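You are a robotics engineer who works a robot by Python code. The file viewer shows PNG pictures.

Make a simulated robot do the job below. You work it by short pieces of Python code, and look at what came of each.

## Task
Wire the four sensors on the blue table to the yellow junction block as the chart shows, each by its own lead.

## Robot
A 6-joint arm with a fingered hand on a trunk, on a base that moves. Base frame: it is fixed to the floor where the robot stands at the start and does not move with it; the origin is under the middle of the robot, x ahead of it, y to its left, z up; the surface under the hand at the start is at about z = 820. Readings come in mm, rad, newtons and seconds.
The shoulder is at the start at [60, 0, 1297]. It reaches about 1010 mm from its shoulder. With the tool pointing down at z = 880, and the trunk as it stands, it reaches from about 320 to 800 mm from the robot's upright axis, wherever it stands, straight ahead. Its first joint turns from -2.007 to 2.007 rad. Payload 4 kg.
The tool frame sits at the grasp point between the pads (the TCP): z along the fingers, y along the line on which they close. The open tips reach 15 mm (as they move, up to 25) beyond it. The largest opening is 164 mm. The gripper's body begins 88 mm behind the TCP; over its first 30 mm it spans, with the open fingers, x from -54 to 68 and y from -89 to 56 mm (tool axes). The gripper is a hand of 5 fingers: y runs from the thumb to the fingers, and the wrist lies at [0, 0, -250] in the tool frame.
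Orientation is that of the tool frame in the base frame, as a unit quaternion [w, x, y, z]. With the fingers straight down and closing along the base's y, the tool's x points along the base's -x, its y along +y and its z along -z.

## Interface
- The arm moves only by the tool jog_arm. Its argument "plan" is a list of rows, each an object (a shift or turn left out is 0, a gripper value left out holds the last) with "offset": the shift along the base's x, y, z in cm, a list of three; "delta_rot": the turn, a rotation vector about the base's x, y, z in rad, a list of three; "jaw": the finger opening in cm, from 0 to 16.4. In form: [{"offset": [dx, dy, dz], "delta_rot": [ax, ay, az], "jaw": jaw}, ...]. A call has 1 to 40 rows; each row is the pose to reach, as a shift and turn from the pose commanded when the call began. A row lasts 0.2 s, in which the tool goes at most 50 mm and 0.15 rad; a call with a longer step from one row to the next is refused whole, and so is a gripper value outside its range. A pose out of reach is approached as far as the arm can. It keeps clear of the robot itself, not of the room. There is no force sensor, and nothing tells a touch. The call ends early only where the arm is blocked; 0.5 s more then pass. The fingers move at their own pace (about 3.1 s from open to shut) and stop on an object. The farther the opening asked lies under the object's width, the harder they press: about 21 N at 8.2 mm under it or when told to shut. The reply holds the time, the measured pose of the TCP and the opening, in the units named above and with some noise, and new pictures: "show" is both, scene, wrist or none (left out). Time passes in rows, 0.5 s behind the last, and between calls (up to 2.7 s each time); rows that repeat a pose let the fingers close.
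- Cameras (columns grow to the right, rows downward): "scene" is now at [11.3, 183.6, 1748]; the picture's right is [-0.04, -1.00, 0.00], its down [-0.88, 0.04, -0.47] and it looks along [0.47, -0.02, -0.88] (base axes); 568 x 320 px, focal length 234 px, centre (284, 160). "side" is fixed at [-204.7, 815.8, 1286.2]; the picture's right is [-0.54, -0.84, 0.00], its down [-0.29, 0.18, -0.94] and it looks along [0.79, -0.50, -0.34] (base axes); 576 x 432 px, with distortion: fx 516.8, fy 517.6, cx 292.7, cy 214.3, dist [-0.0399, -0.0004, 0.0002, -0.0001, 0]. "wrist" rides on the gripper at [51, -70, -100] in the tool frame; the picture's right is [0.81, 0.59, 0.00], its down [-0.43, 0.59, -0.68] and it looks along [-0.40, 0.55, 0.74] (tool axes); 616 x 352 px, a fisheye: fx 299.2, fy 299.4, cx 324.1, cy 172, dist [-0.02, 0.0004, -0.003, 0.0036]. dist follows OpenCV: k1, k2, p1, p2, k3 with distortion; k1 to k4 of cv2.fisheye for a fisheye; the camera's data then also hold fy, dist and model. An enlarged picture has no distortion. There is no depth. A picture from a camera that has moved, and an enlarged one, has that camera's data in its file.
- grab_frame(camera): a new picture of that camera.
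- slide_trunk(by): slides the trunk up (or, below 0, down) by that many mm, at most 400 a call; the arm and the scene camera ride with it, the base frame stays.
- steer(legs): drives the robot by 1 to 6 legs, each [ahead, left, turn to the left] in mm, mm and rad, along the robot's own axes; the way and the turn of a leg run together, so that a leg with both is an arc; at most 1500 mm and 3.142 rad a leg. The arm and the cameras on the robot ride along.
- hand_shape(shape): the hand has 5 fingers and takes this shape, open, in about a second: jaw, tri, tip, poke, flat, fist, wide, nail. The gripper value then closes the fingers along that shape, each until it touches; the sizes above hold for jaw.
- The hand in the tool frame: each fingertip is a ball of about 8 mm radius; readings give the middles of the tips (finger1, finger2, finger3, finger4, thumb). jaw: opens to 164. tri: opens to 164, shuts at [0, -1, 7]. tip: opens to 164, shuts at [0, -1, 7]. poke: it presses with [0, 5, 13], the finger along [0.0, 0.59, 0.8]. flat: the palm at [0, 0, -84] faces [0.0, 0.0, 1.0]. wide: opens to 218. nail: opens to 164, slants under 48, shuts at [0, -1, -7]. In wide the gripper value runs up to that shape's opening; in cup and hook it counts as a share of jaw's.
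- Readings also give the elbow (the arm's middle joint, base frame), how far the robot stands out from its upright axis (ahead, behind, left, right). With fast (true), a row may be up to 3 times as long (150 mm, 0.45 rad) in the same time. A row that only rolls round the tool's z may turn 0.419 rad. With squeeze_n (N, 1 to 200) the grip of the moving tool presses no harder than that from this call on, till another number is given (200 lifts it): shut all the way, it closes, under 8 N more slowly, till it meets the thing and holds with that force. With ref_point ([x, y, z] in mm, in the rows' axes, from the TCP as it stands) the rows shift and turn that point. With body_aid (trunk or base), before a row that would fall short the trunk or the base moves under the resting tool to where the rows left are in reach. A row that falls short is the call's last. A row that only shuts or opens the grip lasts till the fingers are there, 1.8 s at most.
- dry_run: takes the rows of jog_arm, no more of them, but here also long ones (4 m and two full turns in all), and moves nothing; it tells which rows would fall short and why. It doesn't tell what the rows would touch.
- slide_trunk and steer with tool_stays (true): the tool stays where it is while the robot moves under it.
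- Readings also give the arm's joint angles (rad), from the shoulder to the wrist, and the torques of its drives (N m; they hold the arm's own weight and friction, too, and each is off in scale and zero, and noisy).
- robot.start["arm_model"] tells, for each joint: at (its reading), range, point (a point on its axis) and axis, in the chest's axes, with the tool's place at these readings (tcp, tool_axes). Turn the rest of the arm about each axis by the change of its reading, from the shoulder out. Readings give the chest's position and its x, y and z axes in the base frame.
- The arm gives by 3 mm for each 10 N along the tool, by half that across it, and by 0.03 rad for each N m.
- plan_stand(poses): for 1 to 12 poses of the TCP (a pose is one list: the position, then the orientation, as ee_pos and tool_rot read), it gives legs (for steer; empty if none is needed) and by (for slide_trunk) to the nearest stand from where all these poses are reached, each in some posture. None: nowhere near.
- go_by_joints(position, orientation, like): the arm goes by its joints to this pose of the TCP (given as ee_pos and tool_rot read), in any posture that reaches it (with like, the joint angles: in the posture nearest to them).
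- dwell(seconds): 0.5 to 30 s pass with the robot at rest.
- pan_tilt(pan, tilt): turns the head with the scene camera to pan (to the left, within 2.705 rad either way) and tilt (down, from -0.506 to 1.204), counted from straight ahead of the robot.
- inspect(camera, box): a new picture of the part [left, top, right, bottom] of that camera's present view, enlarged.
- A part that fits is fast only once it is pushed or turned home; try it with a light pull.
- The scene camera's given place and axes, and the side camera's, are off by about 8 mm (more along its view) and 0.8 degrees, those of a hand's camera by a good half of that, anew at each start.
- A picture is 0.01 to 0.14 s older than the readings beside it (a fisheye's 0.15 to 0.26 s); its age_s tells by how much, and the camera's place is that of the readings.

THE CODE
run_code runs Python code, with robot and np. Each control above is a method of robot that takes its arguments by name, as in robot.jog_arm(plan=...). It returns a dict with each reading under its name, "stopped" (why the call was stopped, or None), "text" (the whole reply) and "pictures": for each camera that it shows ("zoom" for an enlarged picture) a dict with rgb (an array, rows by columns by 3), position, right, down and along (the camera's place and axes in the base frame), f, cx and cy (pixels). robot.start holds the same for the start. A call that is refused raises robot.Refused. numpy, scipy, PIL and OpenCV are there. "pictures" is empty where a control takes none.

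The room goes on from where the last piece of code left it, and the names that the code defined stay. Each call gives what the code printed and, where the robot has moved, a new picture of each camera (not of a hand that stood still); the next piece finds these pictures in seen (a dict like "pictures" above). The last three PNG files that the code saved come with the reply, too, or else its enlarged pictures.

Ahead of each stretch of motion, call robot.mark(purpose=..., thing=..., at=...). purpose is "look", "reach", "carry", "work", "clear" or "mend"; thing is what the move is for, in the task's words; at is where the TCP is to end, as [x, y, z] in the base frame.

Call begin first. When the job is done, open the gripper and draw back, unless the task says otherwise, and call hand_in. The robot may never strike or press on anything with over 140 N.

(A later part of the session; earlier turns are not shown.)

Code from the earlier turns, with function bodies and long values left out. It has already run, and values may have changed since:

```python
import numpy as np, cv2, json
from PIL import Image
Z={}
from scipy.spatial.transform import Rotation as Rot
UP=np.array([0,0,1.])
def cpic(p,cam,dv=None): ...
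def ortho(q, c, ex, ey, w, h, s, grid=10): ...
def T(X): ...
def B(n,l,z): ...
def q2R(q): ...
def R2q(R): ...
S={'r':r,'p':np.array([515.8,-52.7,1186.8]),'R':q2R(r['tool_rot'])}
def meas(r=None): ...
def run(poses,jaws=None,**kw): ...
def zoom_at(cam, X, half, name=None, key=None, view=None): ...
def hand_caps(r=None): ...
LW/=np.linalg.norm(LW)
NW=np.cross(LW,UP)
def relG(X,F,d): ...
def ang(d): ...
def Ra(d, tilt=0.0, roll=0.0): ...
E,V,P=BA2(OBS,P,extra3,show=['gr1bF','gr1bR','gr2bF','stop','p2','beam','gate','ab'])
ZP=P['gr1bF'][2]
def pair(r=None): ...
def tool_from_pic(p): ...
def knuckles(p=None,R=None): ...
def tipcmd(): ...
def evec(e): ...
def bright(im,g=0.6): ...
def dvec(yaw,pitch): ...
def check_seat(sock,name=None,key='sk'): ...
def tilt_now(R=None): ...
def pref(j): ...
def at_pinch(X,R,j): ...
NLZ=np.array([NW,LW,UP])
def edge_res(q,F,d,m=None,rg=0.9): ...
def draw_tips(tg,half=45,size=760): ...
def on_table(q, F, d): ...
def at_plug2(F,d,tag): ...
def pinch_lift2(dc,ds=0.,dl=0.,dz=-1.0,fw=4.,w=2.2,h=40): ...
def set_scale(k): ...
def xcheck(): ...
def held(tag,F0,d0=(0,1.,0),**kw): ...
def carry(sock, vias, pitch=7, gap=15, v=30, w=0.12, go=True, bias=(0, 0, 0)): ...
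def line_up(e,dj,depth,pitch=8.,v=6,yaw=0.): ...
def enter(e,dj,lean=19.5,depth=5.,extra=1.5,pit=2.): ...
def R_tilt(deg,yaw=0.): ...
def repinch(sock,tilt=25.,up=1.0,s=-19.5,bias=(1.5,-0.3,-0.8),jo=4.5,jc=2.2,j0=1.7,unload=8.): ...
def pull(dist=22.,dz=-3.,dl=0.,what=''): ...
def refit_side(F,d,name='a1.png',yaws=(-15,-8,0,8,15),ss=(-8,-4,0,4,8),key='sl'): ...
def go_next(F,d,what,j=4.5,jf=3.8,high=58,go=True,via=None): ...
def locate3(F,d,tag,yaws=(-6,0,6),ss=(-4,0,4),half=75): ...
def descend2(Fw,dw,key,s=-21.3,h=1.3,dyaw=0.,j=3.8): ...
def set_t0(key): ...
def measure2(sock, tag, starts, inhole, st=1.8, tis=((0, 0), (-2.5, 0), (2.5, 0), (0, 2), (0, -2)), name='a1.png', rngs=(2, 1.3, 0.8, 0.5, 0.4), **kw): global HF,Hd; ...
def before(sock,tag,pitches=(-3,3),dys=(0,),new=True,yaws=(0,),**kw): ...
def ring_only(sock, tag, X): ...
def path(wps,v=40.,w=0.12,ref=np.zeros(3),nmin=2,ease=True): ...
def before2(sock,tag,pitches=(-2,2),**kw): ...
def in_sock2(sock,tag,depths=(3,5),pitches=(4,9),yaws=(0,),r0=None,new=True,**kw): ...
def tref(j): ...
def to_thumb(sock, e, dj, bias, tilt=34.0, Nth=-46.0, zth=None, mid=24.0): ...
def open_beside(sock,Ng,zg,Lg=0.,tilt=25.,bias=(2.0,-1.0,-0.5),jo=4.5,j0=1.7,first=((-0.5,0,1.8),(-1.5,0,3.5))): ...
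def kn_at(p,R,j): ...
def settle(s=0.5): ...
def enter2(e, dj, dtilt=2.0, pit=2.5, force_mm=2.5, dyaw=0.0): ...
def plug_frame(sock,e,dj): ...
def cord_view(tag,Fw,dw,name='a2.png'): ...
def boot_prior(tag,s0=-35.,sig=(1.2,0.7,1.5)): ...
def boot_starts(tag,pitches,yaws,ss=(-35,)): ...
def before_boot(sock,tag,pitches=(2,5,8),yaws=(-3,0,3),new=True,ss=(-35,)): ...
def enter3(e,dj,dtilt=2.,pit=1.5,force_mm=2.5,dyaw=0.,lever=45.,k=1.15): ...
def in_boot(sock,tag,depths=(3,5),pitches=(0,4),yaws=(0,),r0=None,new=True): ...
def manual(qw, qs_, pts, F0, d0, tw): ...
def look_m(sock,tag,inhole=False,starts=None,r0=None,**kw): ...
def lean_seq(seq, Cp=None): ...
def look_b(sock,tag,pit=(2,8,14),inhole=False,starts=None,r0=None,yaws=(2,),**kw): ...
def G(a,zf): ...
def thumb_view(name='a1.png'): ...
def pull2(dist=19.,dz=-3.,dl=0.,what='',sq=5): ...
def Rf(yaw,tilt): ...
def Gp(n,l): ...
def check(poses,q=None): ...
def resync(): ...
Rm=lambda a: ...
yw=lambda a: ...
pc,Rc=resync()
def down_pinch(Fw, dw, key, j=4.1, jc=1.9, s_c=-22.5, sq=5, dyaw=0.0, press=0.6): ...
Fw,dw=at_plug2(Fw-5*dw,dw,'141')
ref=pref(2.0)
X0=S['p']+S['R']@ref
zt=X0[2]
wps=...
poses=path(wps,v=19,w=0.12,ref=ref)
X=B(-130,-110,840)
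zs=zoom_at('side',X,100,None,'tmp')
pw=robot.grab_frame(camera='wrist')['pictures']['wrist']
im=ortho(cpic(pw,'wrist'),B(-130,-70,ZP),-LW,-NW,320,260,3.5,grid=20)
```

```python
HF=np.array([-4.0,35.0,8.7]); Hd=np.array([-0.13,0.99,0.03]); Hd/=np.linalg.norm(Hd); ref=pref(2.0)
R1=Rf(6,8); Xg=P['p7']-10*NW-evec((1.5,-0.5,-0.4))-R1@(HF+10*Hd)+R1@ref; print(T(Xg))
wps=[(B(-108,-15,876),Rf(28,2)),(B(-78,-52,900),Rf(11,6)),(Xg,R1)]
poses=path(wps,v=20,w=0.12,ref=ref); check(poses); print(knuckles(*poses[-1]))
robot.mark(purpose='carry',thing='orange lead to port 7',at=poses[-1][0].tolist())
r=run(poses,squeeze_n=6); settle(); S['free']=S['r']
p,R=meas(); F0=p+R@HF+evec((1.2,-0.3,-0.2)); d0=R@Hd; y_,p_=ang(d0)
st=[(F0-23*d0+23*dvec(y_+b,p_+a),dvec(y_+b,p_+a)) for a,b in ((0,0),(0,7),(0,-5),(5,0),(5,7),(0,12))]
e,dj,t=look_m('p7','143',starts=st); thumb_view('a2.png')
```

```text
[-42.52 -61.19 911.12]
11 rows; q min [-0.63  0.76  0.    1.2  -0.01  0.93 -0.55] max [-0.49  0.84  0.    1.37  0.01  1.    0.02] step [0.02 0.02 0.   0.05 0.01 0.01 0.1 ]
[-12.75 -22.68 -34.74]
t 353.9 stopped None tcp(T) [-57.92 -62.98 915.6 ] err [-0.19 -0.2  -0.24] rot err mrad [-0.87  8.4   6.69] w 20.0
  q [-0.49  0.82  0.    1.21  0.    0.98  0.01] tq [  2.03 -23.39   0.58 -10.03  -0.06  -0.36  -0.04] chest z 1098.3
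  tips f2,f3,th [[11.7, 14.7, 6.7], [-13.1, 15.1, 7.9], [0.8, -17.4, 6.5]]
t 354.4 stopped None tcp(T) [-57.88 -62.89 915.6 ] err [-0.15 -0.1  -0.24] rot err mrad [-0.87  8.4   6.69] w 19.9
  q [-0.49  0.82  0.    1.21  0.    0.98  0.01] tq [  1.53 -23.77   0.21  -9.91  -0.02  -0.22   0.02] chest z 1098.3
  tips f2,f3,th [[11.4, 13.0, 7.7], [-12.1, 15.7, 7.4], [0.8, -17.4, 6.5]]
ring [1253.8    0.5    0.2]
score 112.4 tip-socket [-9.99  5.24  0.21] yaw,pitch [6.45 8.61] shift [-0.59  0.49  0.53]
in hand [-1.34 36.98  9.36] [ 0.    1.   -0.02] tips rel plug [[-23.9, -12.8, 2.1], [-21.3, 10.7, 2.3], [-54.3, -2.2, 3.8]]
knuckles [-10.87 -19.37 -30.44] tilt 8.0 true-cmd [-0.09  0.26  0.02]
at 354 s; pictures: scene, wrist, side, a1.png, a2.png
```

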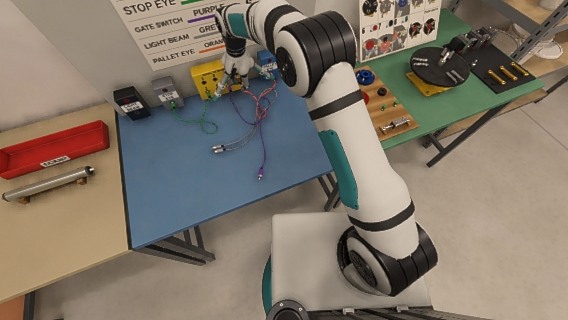

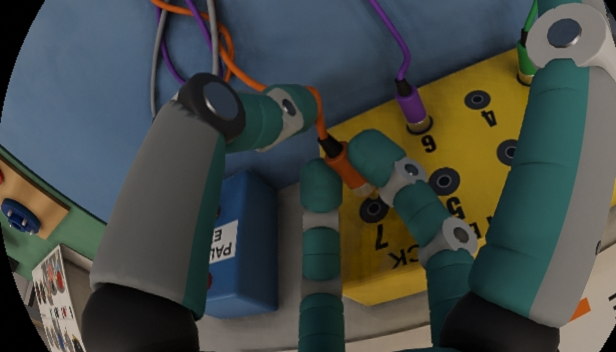

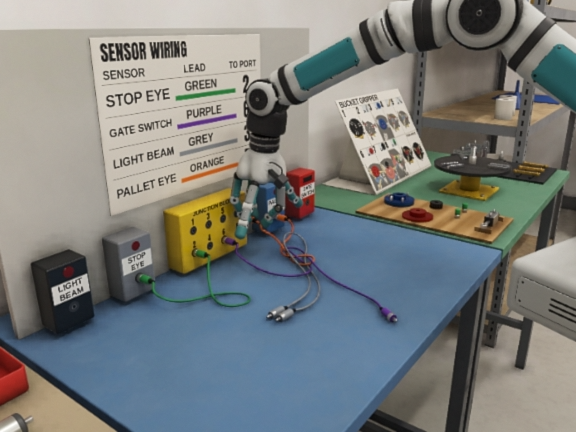

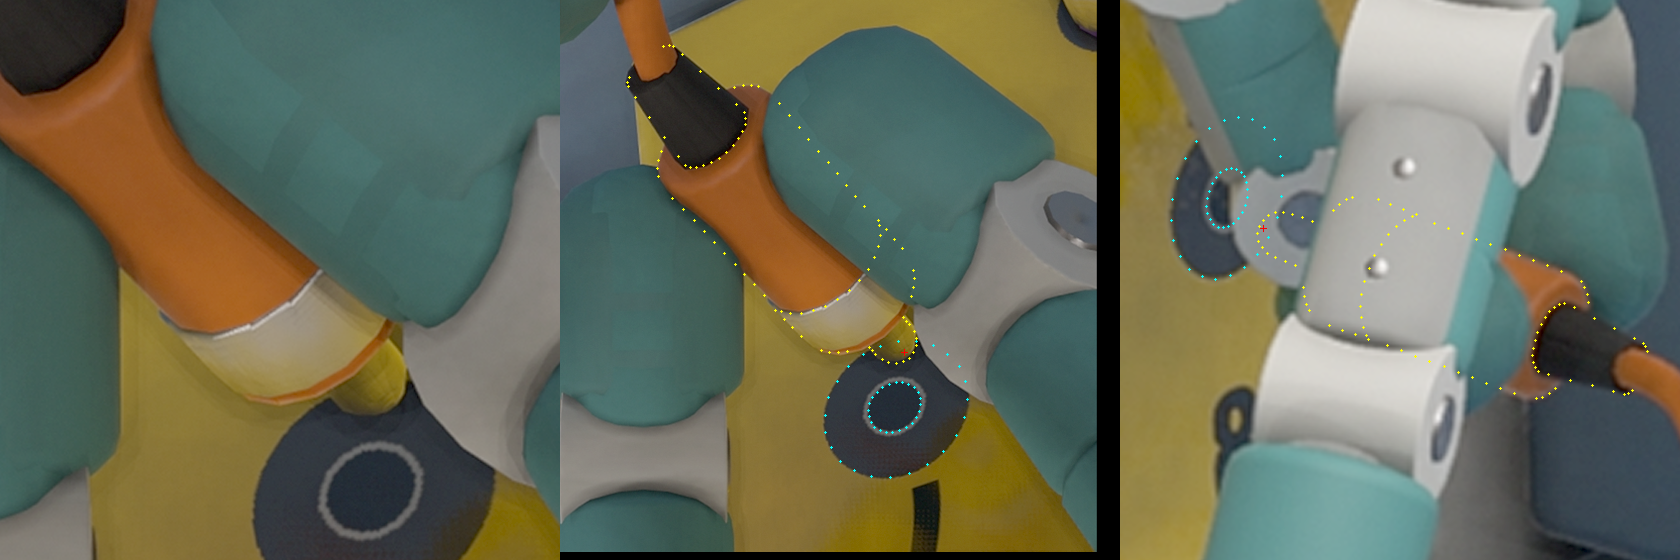

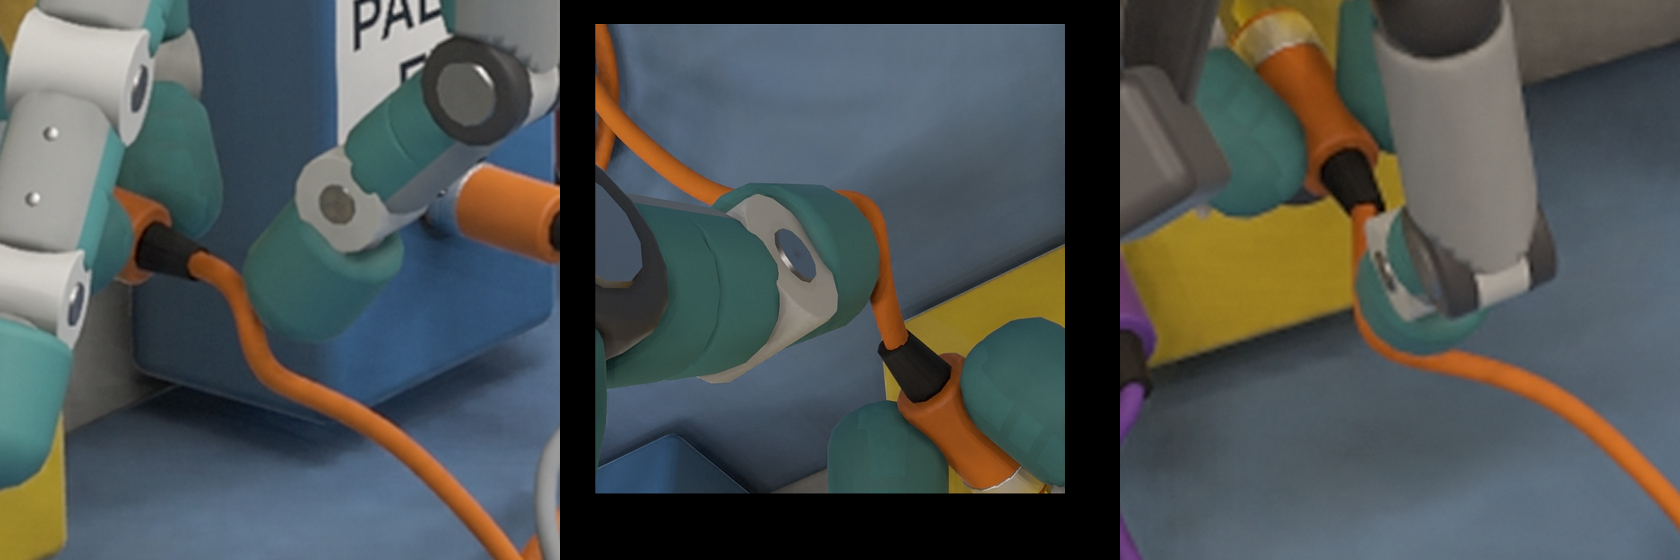

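```python
import inspect as _ins
robot.mark(purpose='carry',thing='orange plug to port 7',at=(S['p']+evec((8,-5,0))).tolist())
r=line_up(e,dj,-1.8,pitch=7.5,v=4,yaw=0.)
settle()
S['free']=S['r']
e,dj,t=look_m('p7','144')
```

```text
knuckles [ -5.37 -13.32 -23.61]
t 355.9 stopped None tcp(T) [-49.17 -61.92 915.7 ] err [ 0.42  0.73 -0.86] rot err mrad [2.49 3.89 7.77] w 17.7
  q [-0.49  0.86  0.    1.13 -0.01  1.02  0.13] tq [  1.2  -24.24   0.01  -9.59   0.    -0.3   -0.1 ] chest z 1098.3
  tips f2,f3,th [[11.4, 13.0, 7.7], [-11.4, 13.9, 6.8], [0.0, -17.3, 7.0]]
t 356.5 stopped None tcp(T) [-49.17 -61.92 915.6 ] err [ 0.42  0.73 -0.96] rot err mrad [2.49 3.89 7.77] w 18.0
  q [-0.49  0.86  0.    1.13 -0.01  1.02  0.13] tq [  1.52 -23.63  -0.18  -9.55  -0.02  -0.22  -0.07] chest z 1098.3
  tips f2,f3,th [[10.3, 14.5, 7.0], [-11.4, 13.9, 6.8], [0.0, -17.3, 7.0]]
ring [854.18   0.05   0.8 ]
score 88.3 tip-socket [-0.82  0.35 -0.03] yaw,pitch [0.56 8.01] shift [ 0.81 -0.69  0.22]
in hand [-0.99 36.08  8.92] [ 0.01  1.   -0.02] tips rel plug [[-21.4, -11.5, 2.4], [-22.2, 10.2, 2.6], [-53.3, -1.6, 3.0]]
knuckles [ -4.01 -12.43 -22.98] tilt 6.9 true-cmd [ 1.78  0.13 -0.63]
at 357 s; pictures: scene, wrist, side, a1.png
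```

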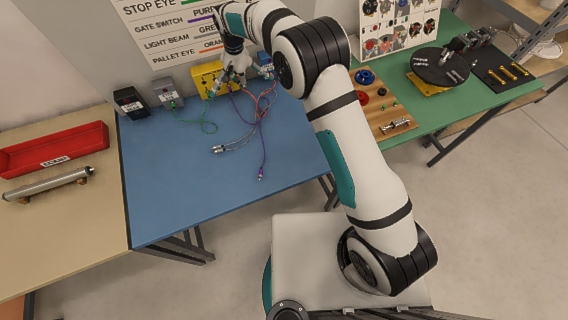

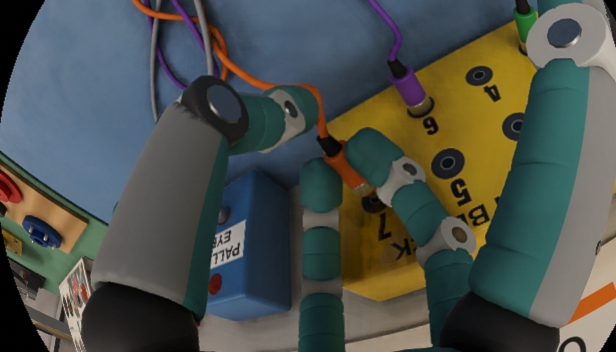

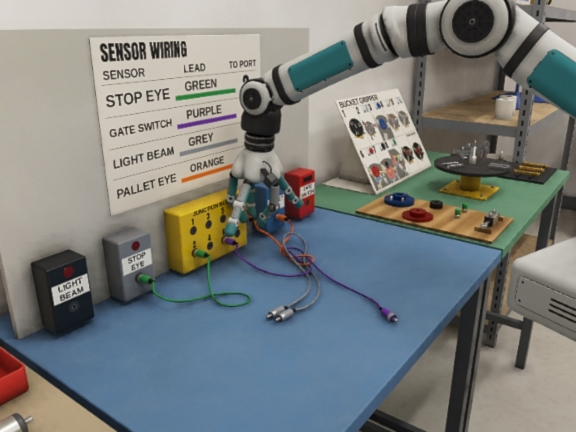

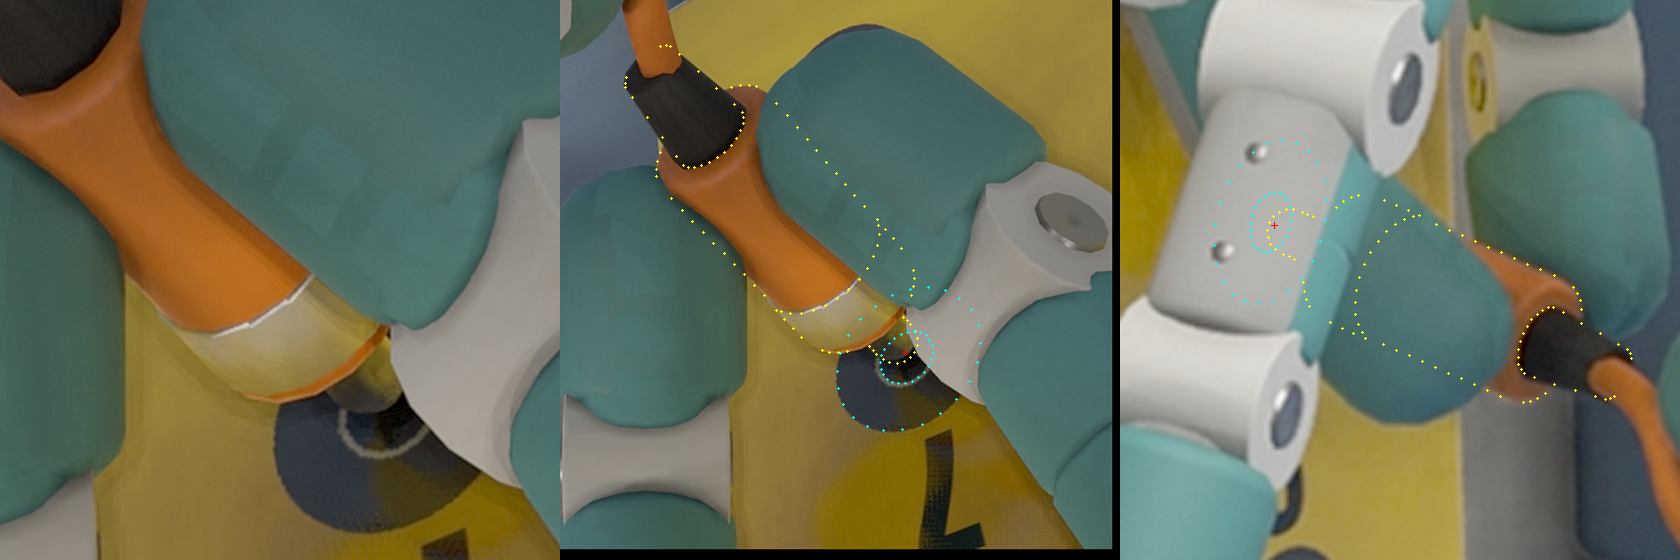

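```python
keys=[k for k in S.keys() if k[0]=='r' and k[1:2].isdigit()]
for k in keys[-22:]:
    r=S[k]; p=np.array(r['ee_pos']); R=q2R(r['tool_rot']) if 'q2R' in globals() else Rot.from_quat(np.roll(r['tool_rot'],-1)).as_matrix()
    ft=np.array(r['fingertips']); pr=p+R@((ft[1]+ft[2])/2); th=p+R@ft[4]
    c=hand_caps(r); kn=np.array([[(j-P['stop'])@NW+9.5 for j in c[i][1:]] for i in (1,2)]).max(0)
    print(k,r['time_s'],'pair',np.round(T(pr),1),'thumb',np.round(T(th),1),'tilt',round(tilt_now(R),1),'kn',kn.round(1),'ty',ft[4][1],'py',((ft[1]+ft[2])/2)[1].round(1))
c=hand_caps(S['r'])
for i in (1,2,4): print([np.round(T(j),1).tolist() for j in c[i]])
```

```text
r120 282.5 pair [ -38.2 -201.3  861.8] thumb [ -72.2 -196.3  856.1] tilt 8.3 kn [ -5.7 -14.5 -26.2] ty -19.6 py 15.2
r121 284.2 pair [ -34.5 -199.5  861.8] thumb [ -69.2 -197.2  856.5] tilt 8.3 kn [ -4.9 -12.9 -23.8] ty -19.6 py 15.5
r122 286.5 pair [ -31.2 -201.6  866.5] thumb [ -65.3 -198.9  858.6] tilt 13.3 kn [ -6.8 -12.1 -21.3] ty -19.6 py 15.5
r123 288.4 pair [ -30.1 -199.8  869.9] thumb [ -62.1 -198.9  856.7] tilt 22.7 kn [-14.  -13.9 -19.9] ty -19.6 py 15.0
r124 295.1 pair [ -29.  -200.1  868.5] thumb [ -54.1 -199.2  859.1] tilt 22.6 kn [-10.8 -12.2 -19.2] ty -15.8 py 11.0
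r125 296.9 pair [ -26.1 -199.5  870.6] thumb [ -49.8 -198.6  858.8] tilt 22.7 kn [ -5.6  -7.6 -15.4] ty -16.9 py 9.5
r126 298.9 pair [ -23.4 -198.3  870.7] thumb [ -48.5 -198.5  858.1] tilt 25.2 kn [ -6.8  -7.1 -13.3] ty -18.4 py 9.6
r127 300.5 pair [ -21.7 -200.2  873.3] thumb [ -43.6 -200.3  861.8] tilt 28.1 kn [ -6.9  -5.5 -10.8] ty -15.7 py 9.0
r128 302.6 pair [ -31.5 -200.7  871.5] thumb [ -55.3 -200.   861.3] tilt 29.0 kn [-20.1 -17.1 -21.2] ty -13.8 py 12.0
r130 308.7 pair [-170.9 -273.   845.8] thumb [-162.8 -235.3  877.8] tilt 7.8 kn [-136.  -139.2 -145.2] ty -28.1 py 22.0
r131 312.1 pair [-169.3 -267.2  833.8] thumb [-164.9 -240.8  855.2] tilt 7.7 kn [-138.  -141.9 -147.8] ty -18.4 py 15.8
r133 316.8 pair [-169.3 -278.7  831.8] thumb [-157.9 -236.5  864.7] tilt 11.3 kn [-139.1 -138.9 -142.4] ty -30.0 py 24.7
r134 319.4 pair [-167.  -265.9  829.4] thumb [-161.8 -245.8  846.8] tilt 11.5 kn [-141.  -141.3 -144.8] ty -15.6 py 11.4
r135b 322.2 pair [-177.8 -349.9  828.3] thumb [-175.6 -323.7  848. ] tilt 4.0 kn [-143.7 -149.6 -156.7] ty -17.7 py 15.1
r136 325.4 pair [-181.2 -338.3  829. ] thumb [-167.3 -287.   829.6] tilt 0.4 kn [-145.2 -149.6 -154.9] ty -29.4 py 23.8
r137 329.3 pair [-179.4 -322.5  828.2] thumb [-173.8 -292.6  829.7] tilt 0.2 kn [-144.3 -150.3 -157. ] ty -15.7 py 14.8
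r138 335.1 pair [ -91.1 -117.2  910.5] thumb [-124.2 -123.1  907.1] tilt 5.6 kn [-56.5 -67.2 -79.9] ty -19.0 py 14.8
r140 338.0 pair [ -92.6 -313.   842.4] thumb [-135.2 -285.8  844.1] tilt -0.9 kn [-44.6 -57.8 -73.5] ty -26.9 py 23.6
r141 344.8 pair [ -96.7 -307.3  829. ] thumb [-120.5 -290.2  831.5] tilt -1.0 kn [-46.5 -62.5 -79.1] ty -15.1 py 14.2
r142 351.2 pair [-119.6   33.9  855.6] thumb [-135.2   14.2  857.4] tilt -1.1 kn [ -69.6  -85.5 -101.4] ty -12.4 py 12.7
r143 354.4 pair [-42.7 -61.5 910. ] thumb [-74.3 -63.9 906.9] tilt 7.5 kn [-10.9 -19.4 -30.5] ty -17.4 py 14.4
r144 356.5 pair [-34.3 -62.4 910.4] thumb [-65.5 -61.9 906.6] tilt 6.7 kn [ -5.3 -13.8 -24.3] ty -17.3 py 14.2
[[-24.1, -36.4, 1009.3], [-14.9, -33.9, 959.2], [-23.4, -42.6, 927.5], [-33.9, -51.6, 910.4]]
[[-24.1, -88.5, 1009.0], [-15.0, -91.2, 958.9], [-23.8, -82.4, 927.3], [-34.6, -73.3, 910.4]]
[[-103.7, -62.4, 999.8], [-101.3, -62.1, 948.8], [-82.7, -61.9, 920.4], [-65.5, -61.9, 906.6]]
at 357 s; pictures: none, as the robot has not moved
```

```python
dl=-0.35; dz=0.0
poses=lean_seq([(0.5,dl,dz,0,0),(1.6,dl,dz,0,0),(2.7,dl,dz,0.2,0),(3.1,dl,dz+1.2,1.0,0),(3.3,dl,dz+2.7,2.4,0),(3.5,dl,dz+4.1,3.6,0),(3.6,dl,dz+4.7,4.2,0)],Cp=HF-22*Hd)
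robot.mark(purpose='work',thing='enter orange plug into port 7',at=poses[-1][0].tolist())
r=run(poses)
def hole_starts(sock,depths,pitches,yaw=0.):
    out=[]
    for dp in depths:
        for pt in pitches:
            d=dvec(yaw,pt); out.append((P[sock]+dp*NW-10*d,d))
    return out
e,dj,t=look_m('p7','145',True,hole_starts('p7',(1.5,3,4),(-3,0,3)),r0=S['free'],slat=0.2)
```

```text
7 rows; q min [-0.49  0.82  0.    1.12 -0.03  0.92  0.14] max [-0.49  0.87  0.    1.21 -0.02  1.03  0.16] step [0.   0.02 0.   0.03 0.   0.04 0.  ]
knuckle change [np.float64(0.5), np.float64(1.6), np.float64(2.5), np.float64(2.2), np.float64(1.1), np.float64(0.2), np.float64(-0.2)]
t 358.5 stopped None tcp(T) [-47.39 -63.14 919.  ] err [-0.88 -0.14 -1.13] rot err mrad [-3.97  5.39  1.12] w 18.9
  q [-0.49  0.82  0.    1.21 -0.03  0.92  0.15] tq [  1.34 -24.54  -0.07 -11.45  -0.16  -0.87  -0.03] chest z 1098.3
  tips f2,f3,th [[10.6, 13.9, 7.5], [-9.7, 15.2, 6.3], [0.0, -16.9, 6.0]]
ring [638.27   0.2    0.35]
score 56.9 tip-socket [ 0.63  0.1  -0.24] yaw,pitch [-2.24  0.42] shift [ 1.32 -0.79 -0.17]
score 48.0 tip-socket [3.25 1.59 0.23] yaw,pitch [3.48 2.81] shift [-1.75  0.49  1.81]
score 47.8 tip-socket [ 2.22  0.11 -2.2 ] yaw,pitch [ 0.65 -2.3 ] shift [-1.67  0.49  1.8 ]
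in hand [ 0.28 33.28 12.09] [-0.03  0.98  0.18] tips rel plug [[-20.2, -9.7, 1.1], [-18.5, 10.6, 2.5], [-50.4, 1.9, -2.9]]
knuckles [ -2.8   -9.18 -18.87] tilt 11.1 true-cmd [ 2.   -0.35 -1.89]
force [2.42 0.17 1.46]
at 359 s; pictures: scene, wrist, side, a1.png
```

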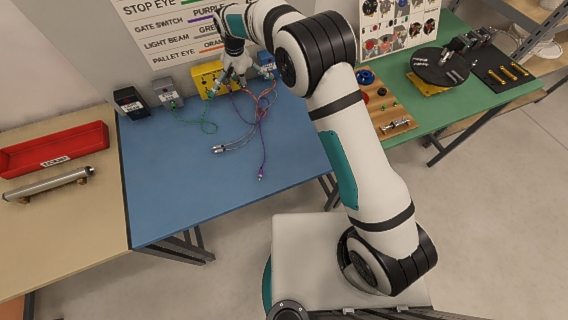

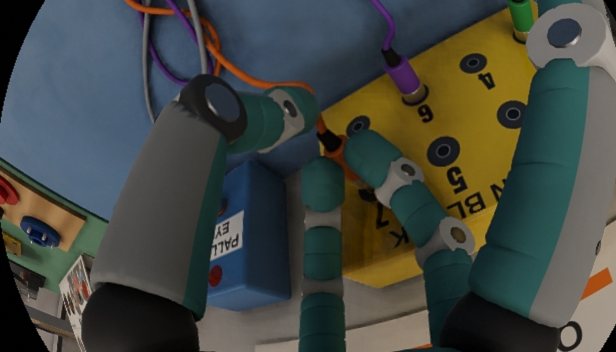

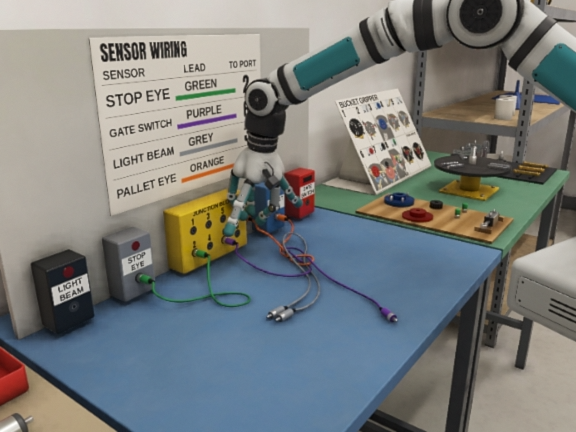

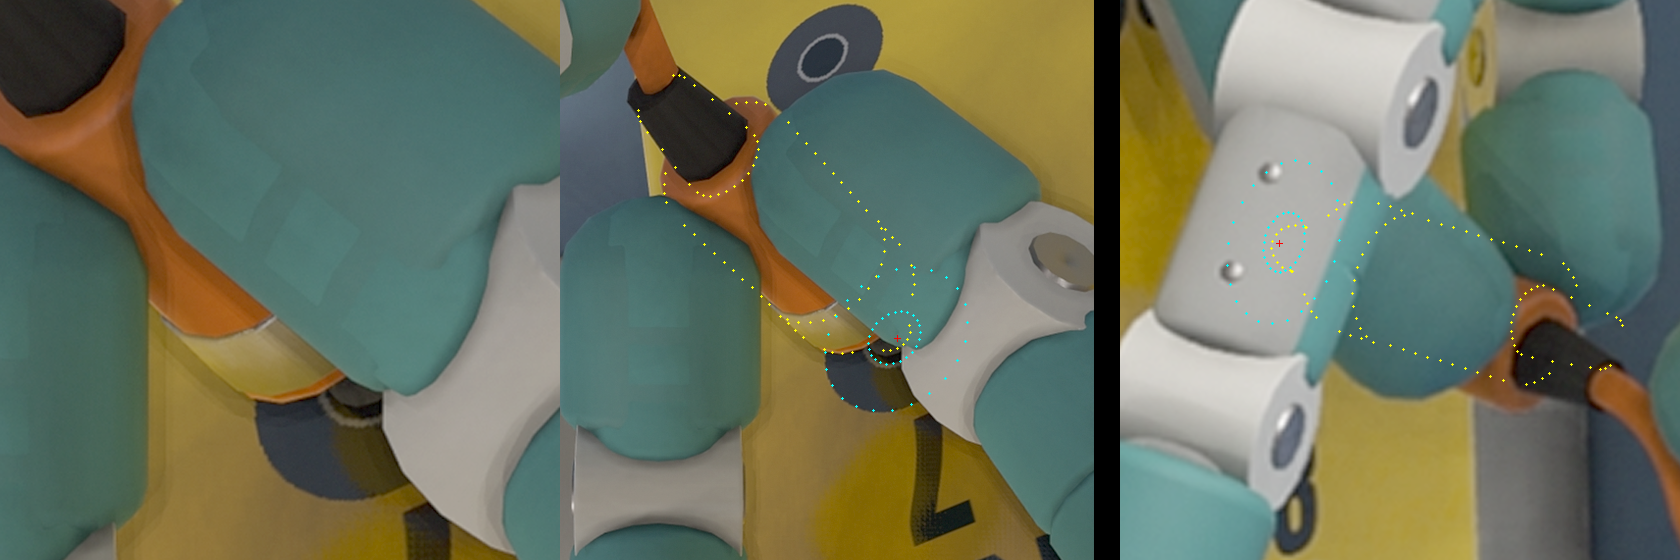

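```python
e,dj,t=measure2('p7','145',hole_starts('p7',(0.5,2,3.5),(4,6.5,9)),True,tis=((0,0),),rngs=(1.6,1,.7,.5,.4),slat=0.4)
```

```text
score 87.3 tip-socket [2.17 0.1  0.41] yaw,pitch [0.42 8.17] shift [ 0.27 -0.34  0.52]
score 56.3 tip-socket [ 0.59  0.1  -0.3 ] yaw,pitch [-2.25  0.31] shift [ 1.3  -0.79 -0.17]
score 54.2 tip-socket [ 0.75  0.16 -0.22] yaw,pitch [-1.85  1.22] shift [-0.18 -0.14  0.81]
in hand [-0.62 35.68 13.94] [0.01 1.   0.04] tips rel plug [[-21.9, -11.5, 5.5], [-20.9, 8.8, 6.8], [-52.9, -1.4, 5.7]]
knuckles [ -3.85 -10.23 -19.92] tilt 11.1 true-cmd [ 0.95  0.11 -1.2 ]
at 359 s; pictures: a1.png
```

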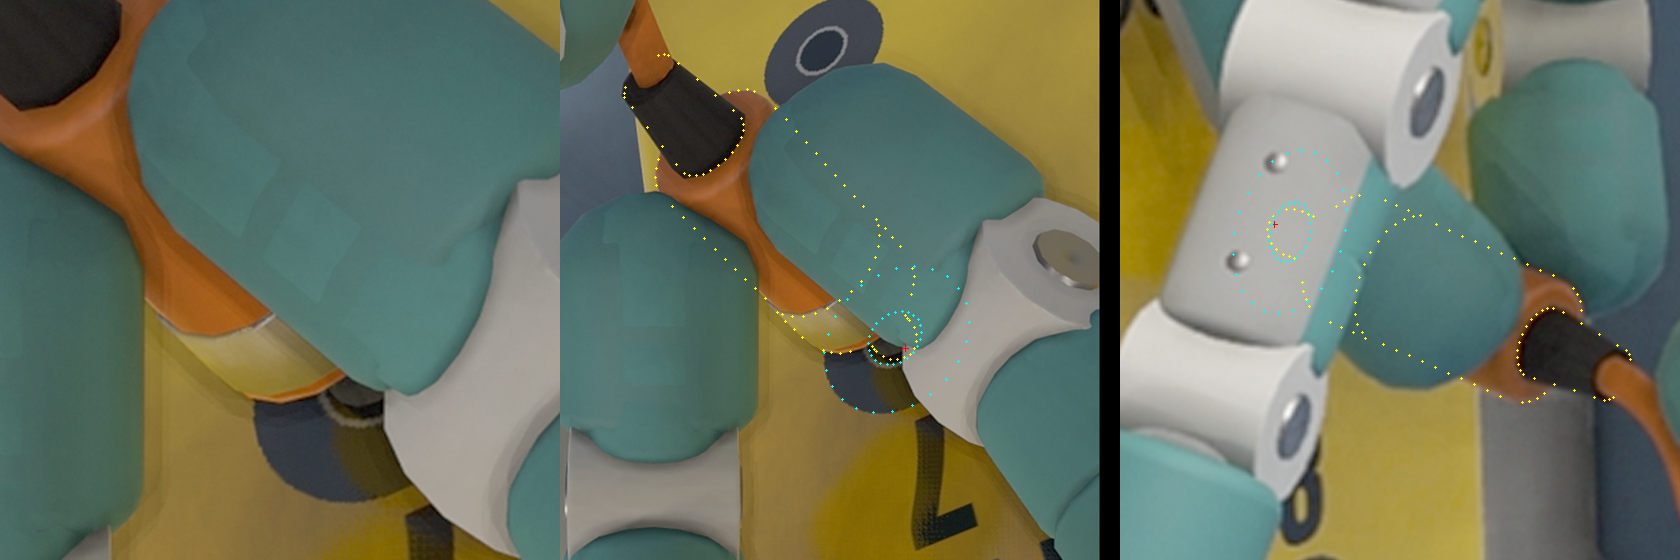

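```python
from PIL import Image
z1=robot.inspect(camera='side',box=[215,190,345,290])['pictures']['zoom']
z2=robot.inspect(camera='wrist',box=[110,0,400,200])['pictures']['zoom']
z3=robot.inspect(camera='scene',box=[200,60,300,150])['pictures']['zoom']
Image.fromarray(z1['rgb']).save('a1.png'); Image.fromarray(z2['rgb']).save('a2.png'); Image.fromarray(z3['rgb']).save('a3.png')
```

```text
at 359 s; pictures: a1.png, a2.png, a3.png
```

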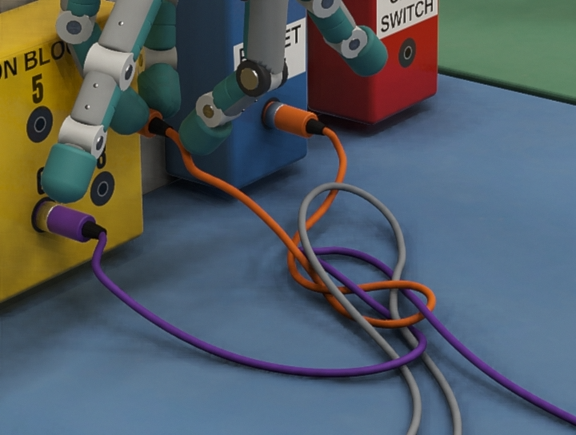

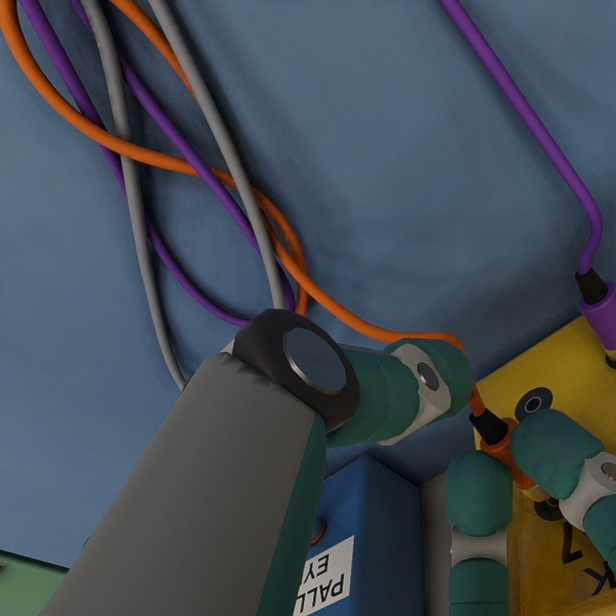

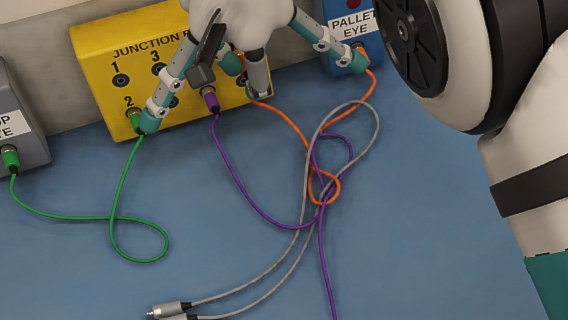

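```python
z3=robot.inspect(camera='scene',box=[170,60,330,190])['pictures']['zoom']
im=ortho(cpic(z3,'scene'),B(-180,-60,822.5),-LW,-NW,520,440,2,grid=20); Image.fromarray(bright(im,0.8)).save('a1.png')
```

```text
at 359 s; pictures: a1.png
```

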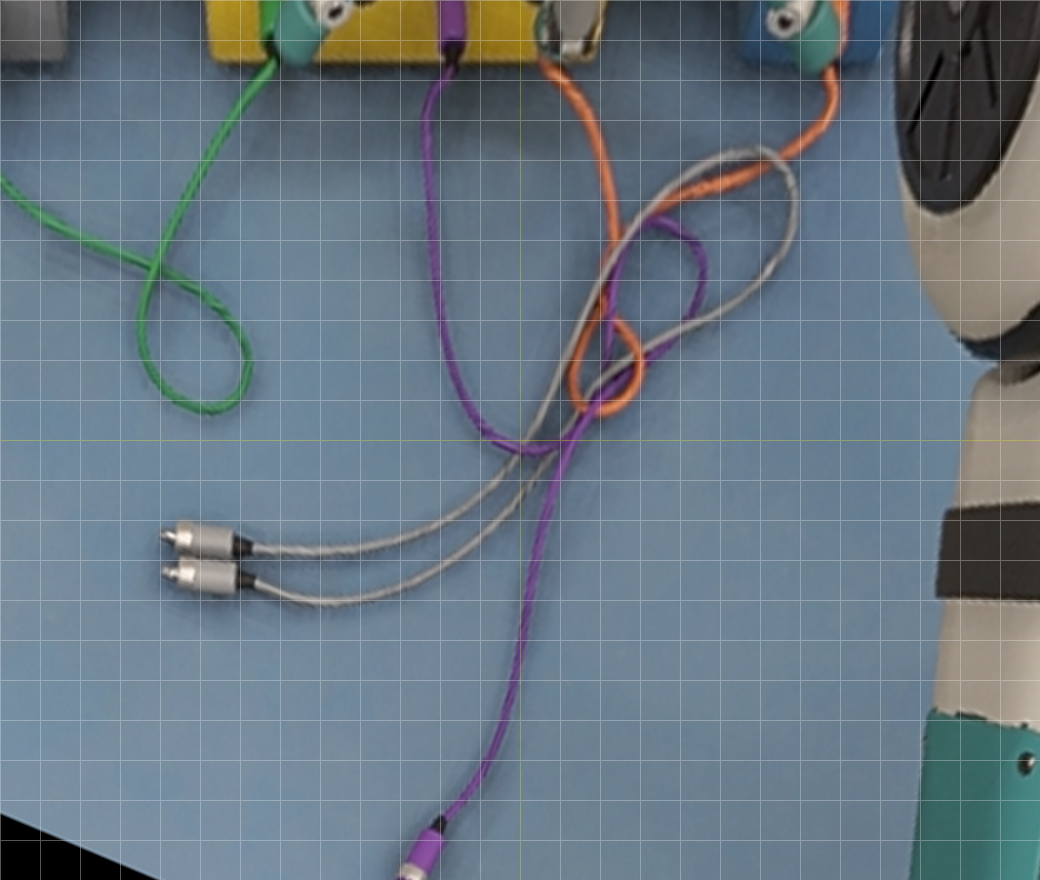

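```python
z1=robot.inspect(camera='side',box=[272,235,324,280])['pictures']['zoom']
z2=robot.inspect(camera='wrist',box=[110,0,270,110])['pictures']['zoom']
z3=robot.inspect(camera='scene',box=[240,85,276,130])['pictures']['zoom']
for z_,n in ((z1,'a1.png'),(z2,'a2.png'),(z3,'a3.png')):
    im=Image.fromarray(bright(z_['rgb'],0.8)); k=1000/max(im.size); im.resize((int(im.size[0]*k),int(im.size[1]*k)),Image.BICUBIC).save(n)
```

```text
at 359 s; pictures: a1.png, a2.png, a3.png
```

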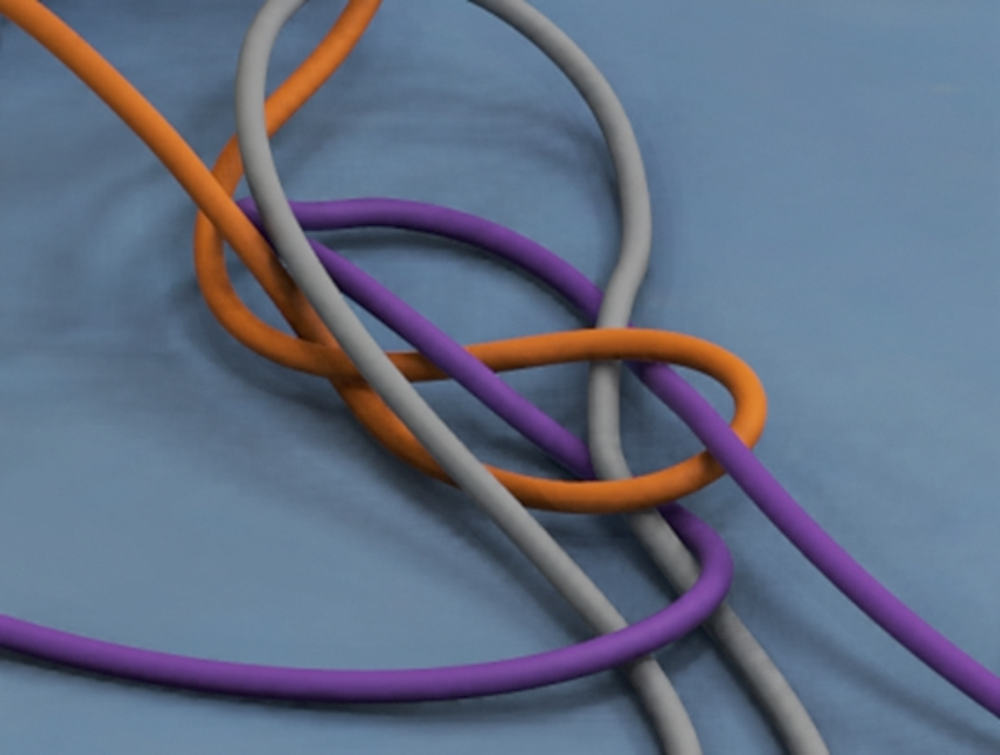

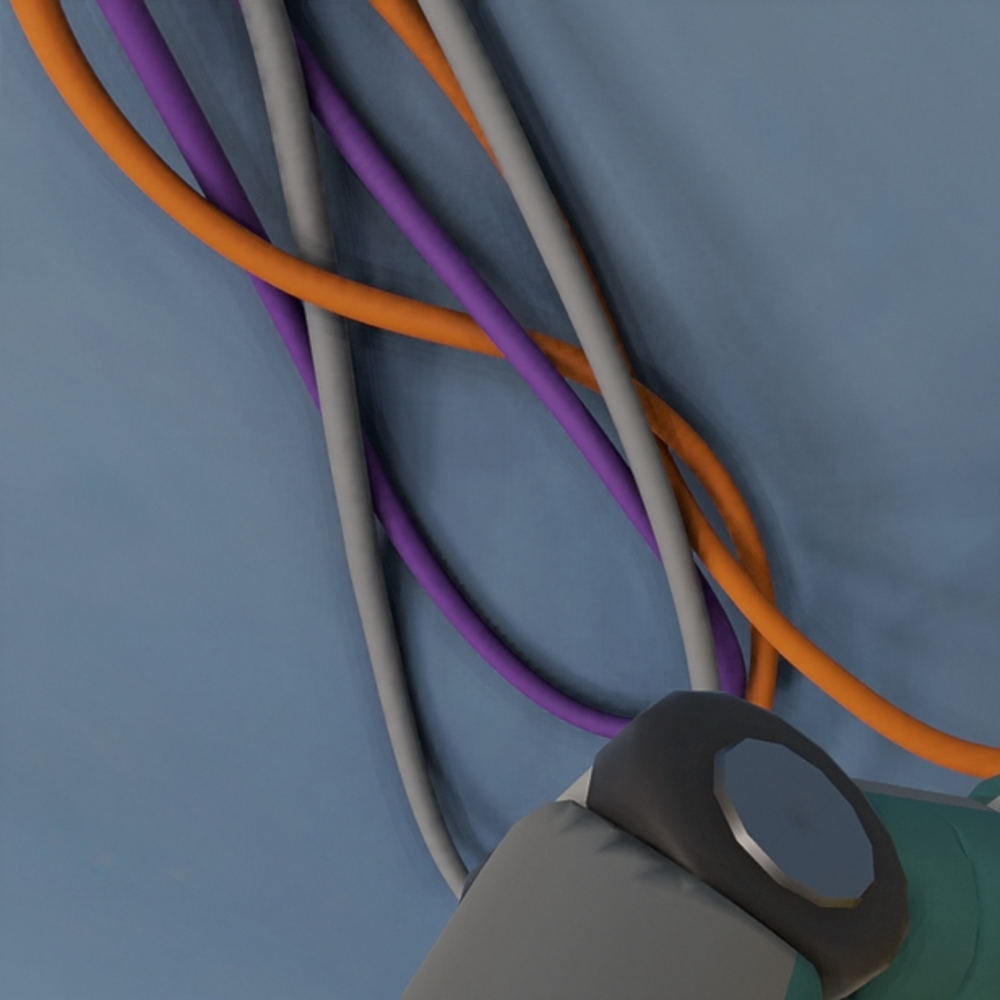

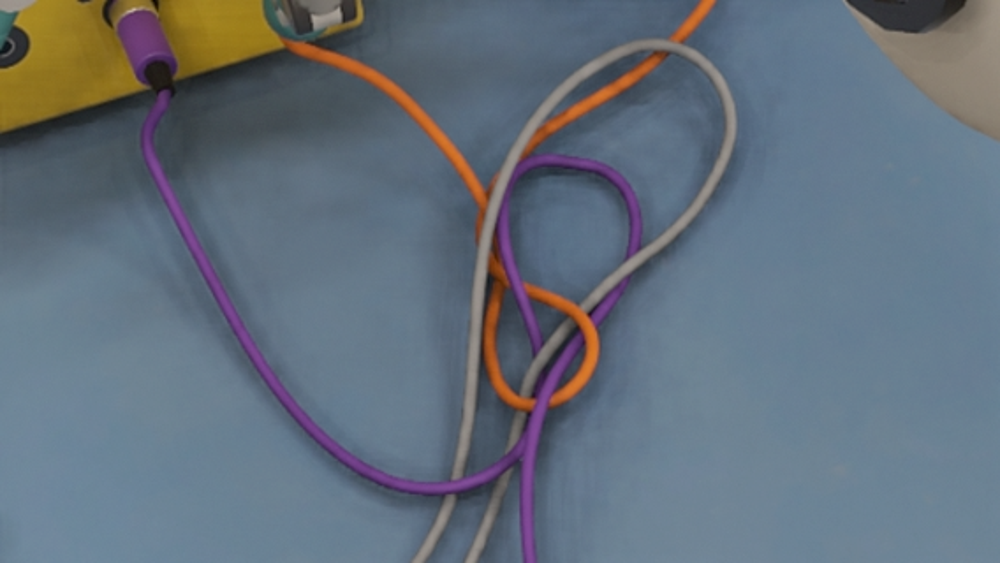

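```python
BOX={'block':((0,60),(-98,95),(820,953)),'pallet':((0,50),(-236,-164),(820,925)),'gate':((0,50),(-367,-295),(820,925)),'stop':((0,50),(164,236),(820,925)),'beam':((0,50),(294,366),(820,925))}
SEATED=['stop','p2','p6','pallet']
def clear(p,R,r=None):
    r=dict(r or S['r']); r['ee_pos']=p; r['tool_rot']=R2q(R); out={}
    pts=np.array([T(a+(b-a)*u) for c in hand_caps(r) for a,b in zip(c[:-1],c[1:]) for u in np.linspace(0,1,6)])
    for k,bx in BOX.items():
        bx=np.array(bx,float); out[k]=(np.linalg.norm(np.maximum(0,np.maximum(bx[:,0]-pts,pts-bx[:,1])),axis=1).min()-9.5)
    for k in SEATED:
        c=T(P[k]); q=pts-c; q[:,0]-=np.clip(q[:,0],-45,0); out['plug_'+k]=np.linalg.norm(q,axis=1).min()-9.5-7
    k=min(out,key=out.get); return k,round(out[k],1)
pr=pair(); X0=S['p']+S['R']@pr; R0=S['R']
wps=[(X0+evec((-10,0,-1.4)),R0)]
pa=path(wps,v=5,w=0.05,ref=pr)
Sp,SR=S['p'].copy(),S['R'].copy(); S['p'],S['R']=pa[-1]
pb=path([(B(-85,-30,882),R_tilt(6,25)),(B(-116,28,847),R_tilt(3,50)),(B(-114,54,842),R_tilt(2,56))],v=22,w=0.09,ref=pr)
S['p'],S['R']=pb[-1]
pc=path([(B(-118,40,837),R_tilt(2,56)),(B(-119,38,834),R_tilt(2,56))],v=8,w=0.09,ref=pr)
S['p'],S['R']=Sp,SR
poses=pa+pb+pc; check(poses); print([clear(*q_) for q_ in poses])
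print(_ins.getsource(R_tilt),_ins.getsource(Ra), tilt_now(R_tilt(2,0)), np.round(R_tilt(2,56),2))
```

```text
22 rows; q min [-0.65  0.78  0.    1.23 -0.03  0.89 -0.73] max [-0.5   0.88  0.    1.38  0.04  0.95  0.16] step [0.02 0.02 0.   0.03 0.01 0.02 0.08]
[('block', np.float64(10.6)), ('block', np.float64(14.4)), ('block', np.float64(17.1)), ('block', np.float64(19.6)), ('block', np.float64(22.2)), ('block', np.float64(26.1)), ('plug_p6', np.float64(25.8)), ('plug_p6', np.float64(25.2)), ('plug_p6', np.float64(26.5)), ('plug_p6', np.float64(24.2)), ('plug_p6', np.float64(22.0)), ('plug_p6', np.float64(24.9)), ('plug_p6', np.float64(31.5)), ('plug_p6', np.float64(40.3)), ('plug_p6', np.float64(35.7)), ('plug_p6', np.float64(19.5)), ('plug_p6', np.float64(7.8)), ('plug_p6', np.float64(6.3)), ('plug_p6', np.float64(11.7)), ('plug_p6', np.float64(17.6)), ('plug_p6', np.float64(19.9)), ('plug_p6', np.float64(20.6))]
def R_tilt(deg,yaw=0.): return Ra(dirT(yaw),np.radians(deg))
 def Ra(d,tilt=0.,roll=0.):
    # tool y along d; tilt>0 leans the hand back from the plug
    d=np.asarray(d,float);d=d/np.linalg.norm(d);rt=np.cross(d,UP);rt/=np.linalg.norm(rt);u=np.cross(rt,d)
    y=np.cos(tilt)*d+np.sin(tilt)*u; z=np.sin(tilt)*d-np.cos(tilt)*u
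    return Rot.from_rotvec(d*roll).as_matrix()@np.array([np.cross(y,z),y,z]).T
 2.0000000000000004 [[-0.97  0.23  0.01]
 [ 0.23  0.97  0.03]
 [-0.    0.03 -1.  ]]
at 359 s; pictures: none, as the robot has not moved
```

```python
S['p'],S['R']=pa[-1]
pb=path([(B(-85,-30,882),R_tilt(6,25)),(B(-119,28,847),R_tilt(3,50)),(B(-120,53,842),R_tilt(2,55))],v=22,w=0.09,ref=pr)
S['p'],S['R']=pb[-1]
pc=path([(B(-121,40,837),R_tilt(2,55)),(B(-121,38,834),R_tilt(2,55))],v=8,w=0.09,ref=pr)
S['p'],S['R']=Sp,SR
poses=pa+pb+pc; check(poses); print(min(clear(*q_)[1] for q_ in poses))
robot.mark(purpose='mend',thing='orange plug that slid in the pinch: set it down to grip anew',at=poses[-1][0].tolist())
r=run(poses)
p,R=meas(); Fg=p+R@HF; dg=R@Hd; print(T(Fg),ang(dg)); dg[2]=0; dg/=np.linalg.norm(dg); Fg[2]=ZP
Fw,dw=at_plug2(Fg,dg,'146')
```

```text
22 rows; q min [-0.65  0.78  0.    1.23 -0.03  0.89 -0.71] max [-0.5   0.86  0.    1.39  0.04  0.93  0.16] step [0.02 0.02 0.   0.02 0.01 0.02 0.08]
10.6
t 363.4 stopped None tcp(T) [-128.16   25.17  839.1 ] err [ 0.95 -0.47 -1.29] rot err mrad [-2.57  0.62  0.5 ] w 18.9
  q [-0.63  0.85  0.    1.35  0.03  0.91 -0.71] tq [  1.28 -21.66   0.17  -9.38  -0.04  -0.01  -0.05] chest z 1098.3
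  tips f2,f3,th [[10.3, 13.7, 6.1], [-10.5, 13.8, 6.7], [0.1, -17.4, 7.5]]
[-106.95   54.4   826.31] [55.82 -0.56]
score 10 free dz 1.4
tips rel plug (s,right,up) [[-25.3, -12.6, 7.6], [-25.9, 8.2, 7.0], [-56.7, -3.4, 5.3]] in hand [-1.44 39.18 14.42] [0.03 1.   0.03]
reading: tips rel side estimate [[-22.1, -11.2, 6.0], [-22.2, 9.6, 5.4], [-53.2, -1.5, 3.6]]
at 363 s; pictures: scene, wrist, side, a1.png
```

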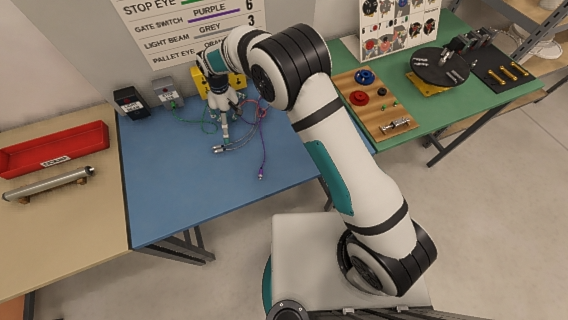

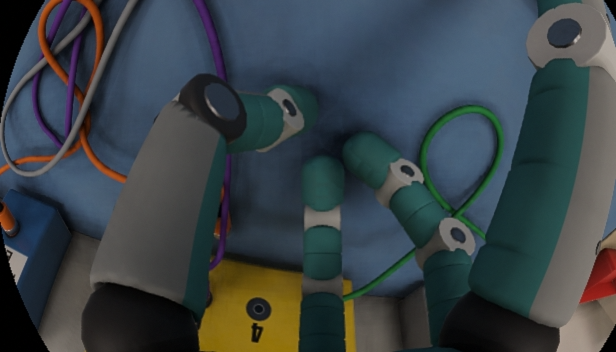

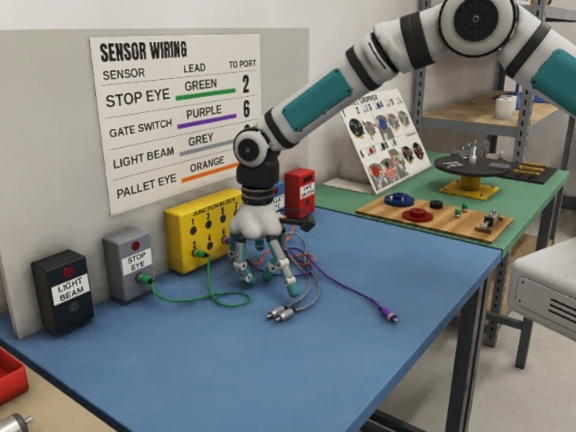

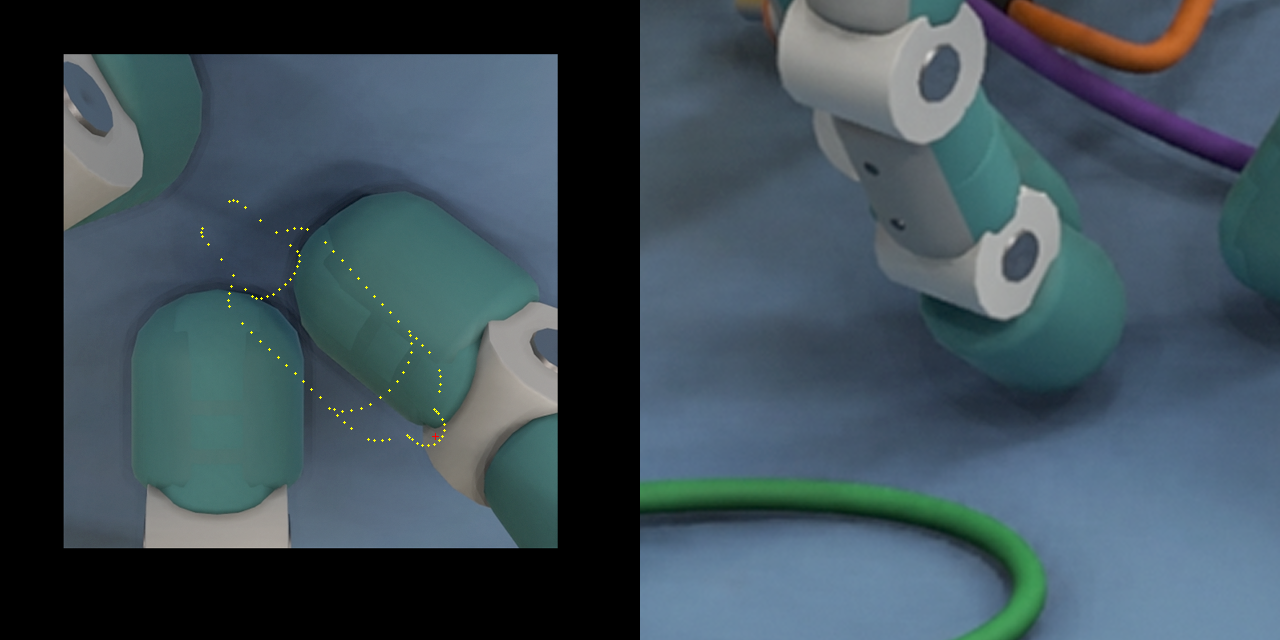

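```python
z1=robot.inspect(camera='side',box=[205,225,305,300])['pictures']['zoom']
z2=robot.inspect(camera='wrist',box=[60,110,300,320])['pictures']['zoom']
z3=robot.inspect(camera='scene',box=[205,70,275,130])['pictures']['zoom']
for z_,n in ((z1,'a1.png'),(z2,'a2.png'),(z3,'a3.png')):
    im=Image.fromarray(bright(z_['rgb'],0.8)); k=1000/max(im.size); im.resize((int(im.size[0]*k),int(im.size[1]*k)),Image.BICUBIC).save(n)
```

```text
at 363 s; pictures: a1.png, a2.png, a3.png
```

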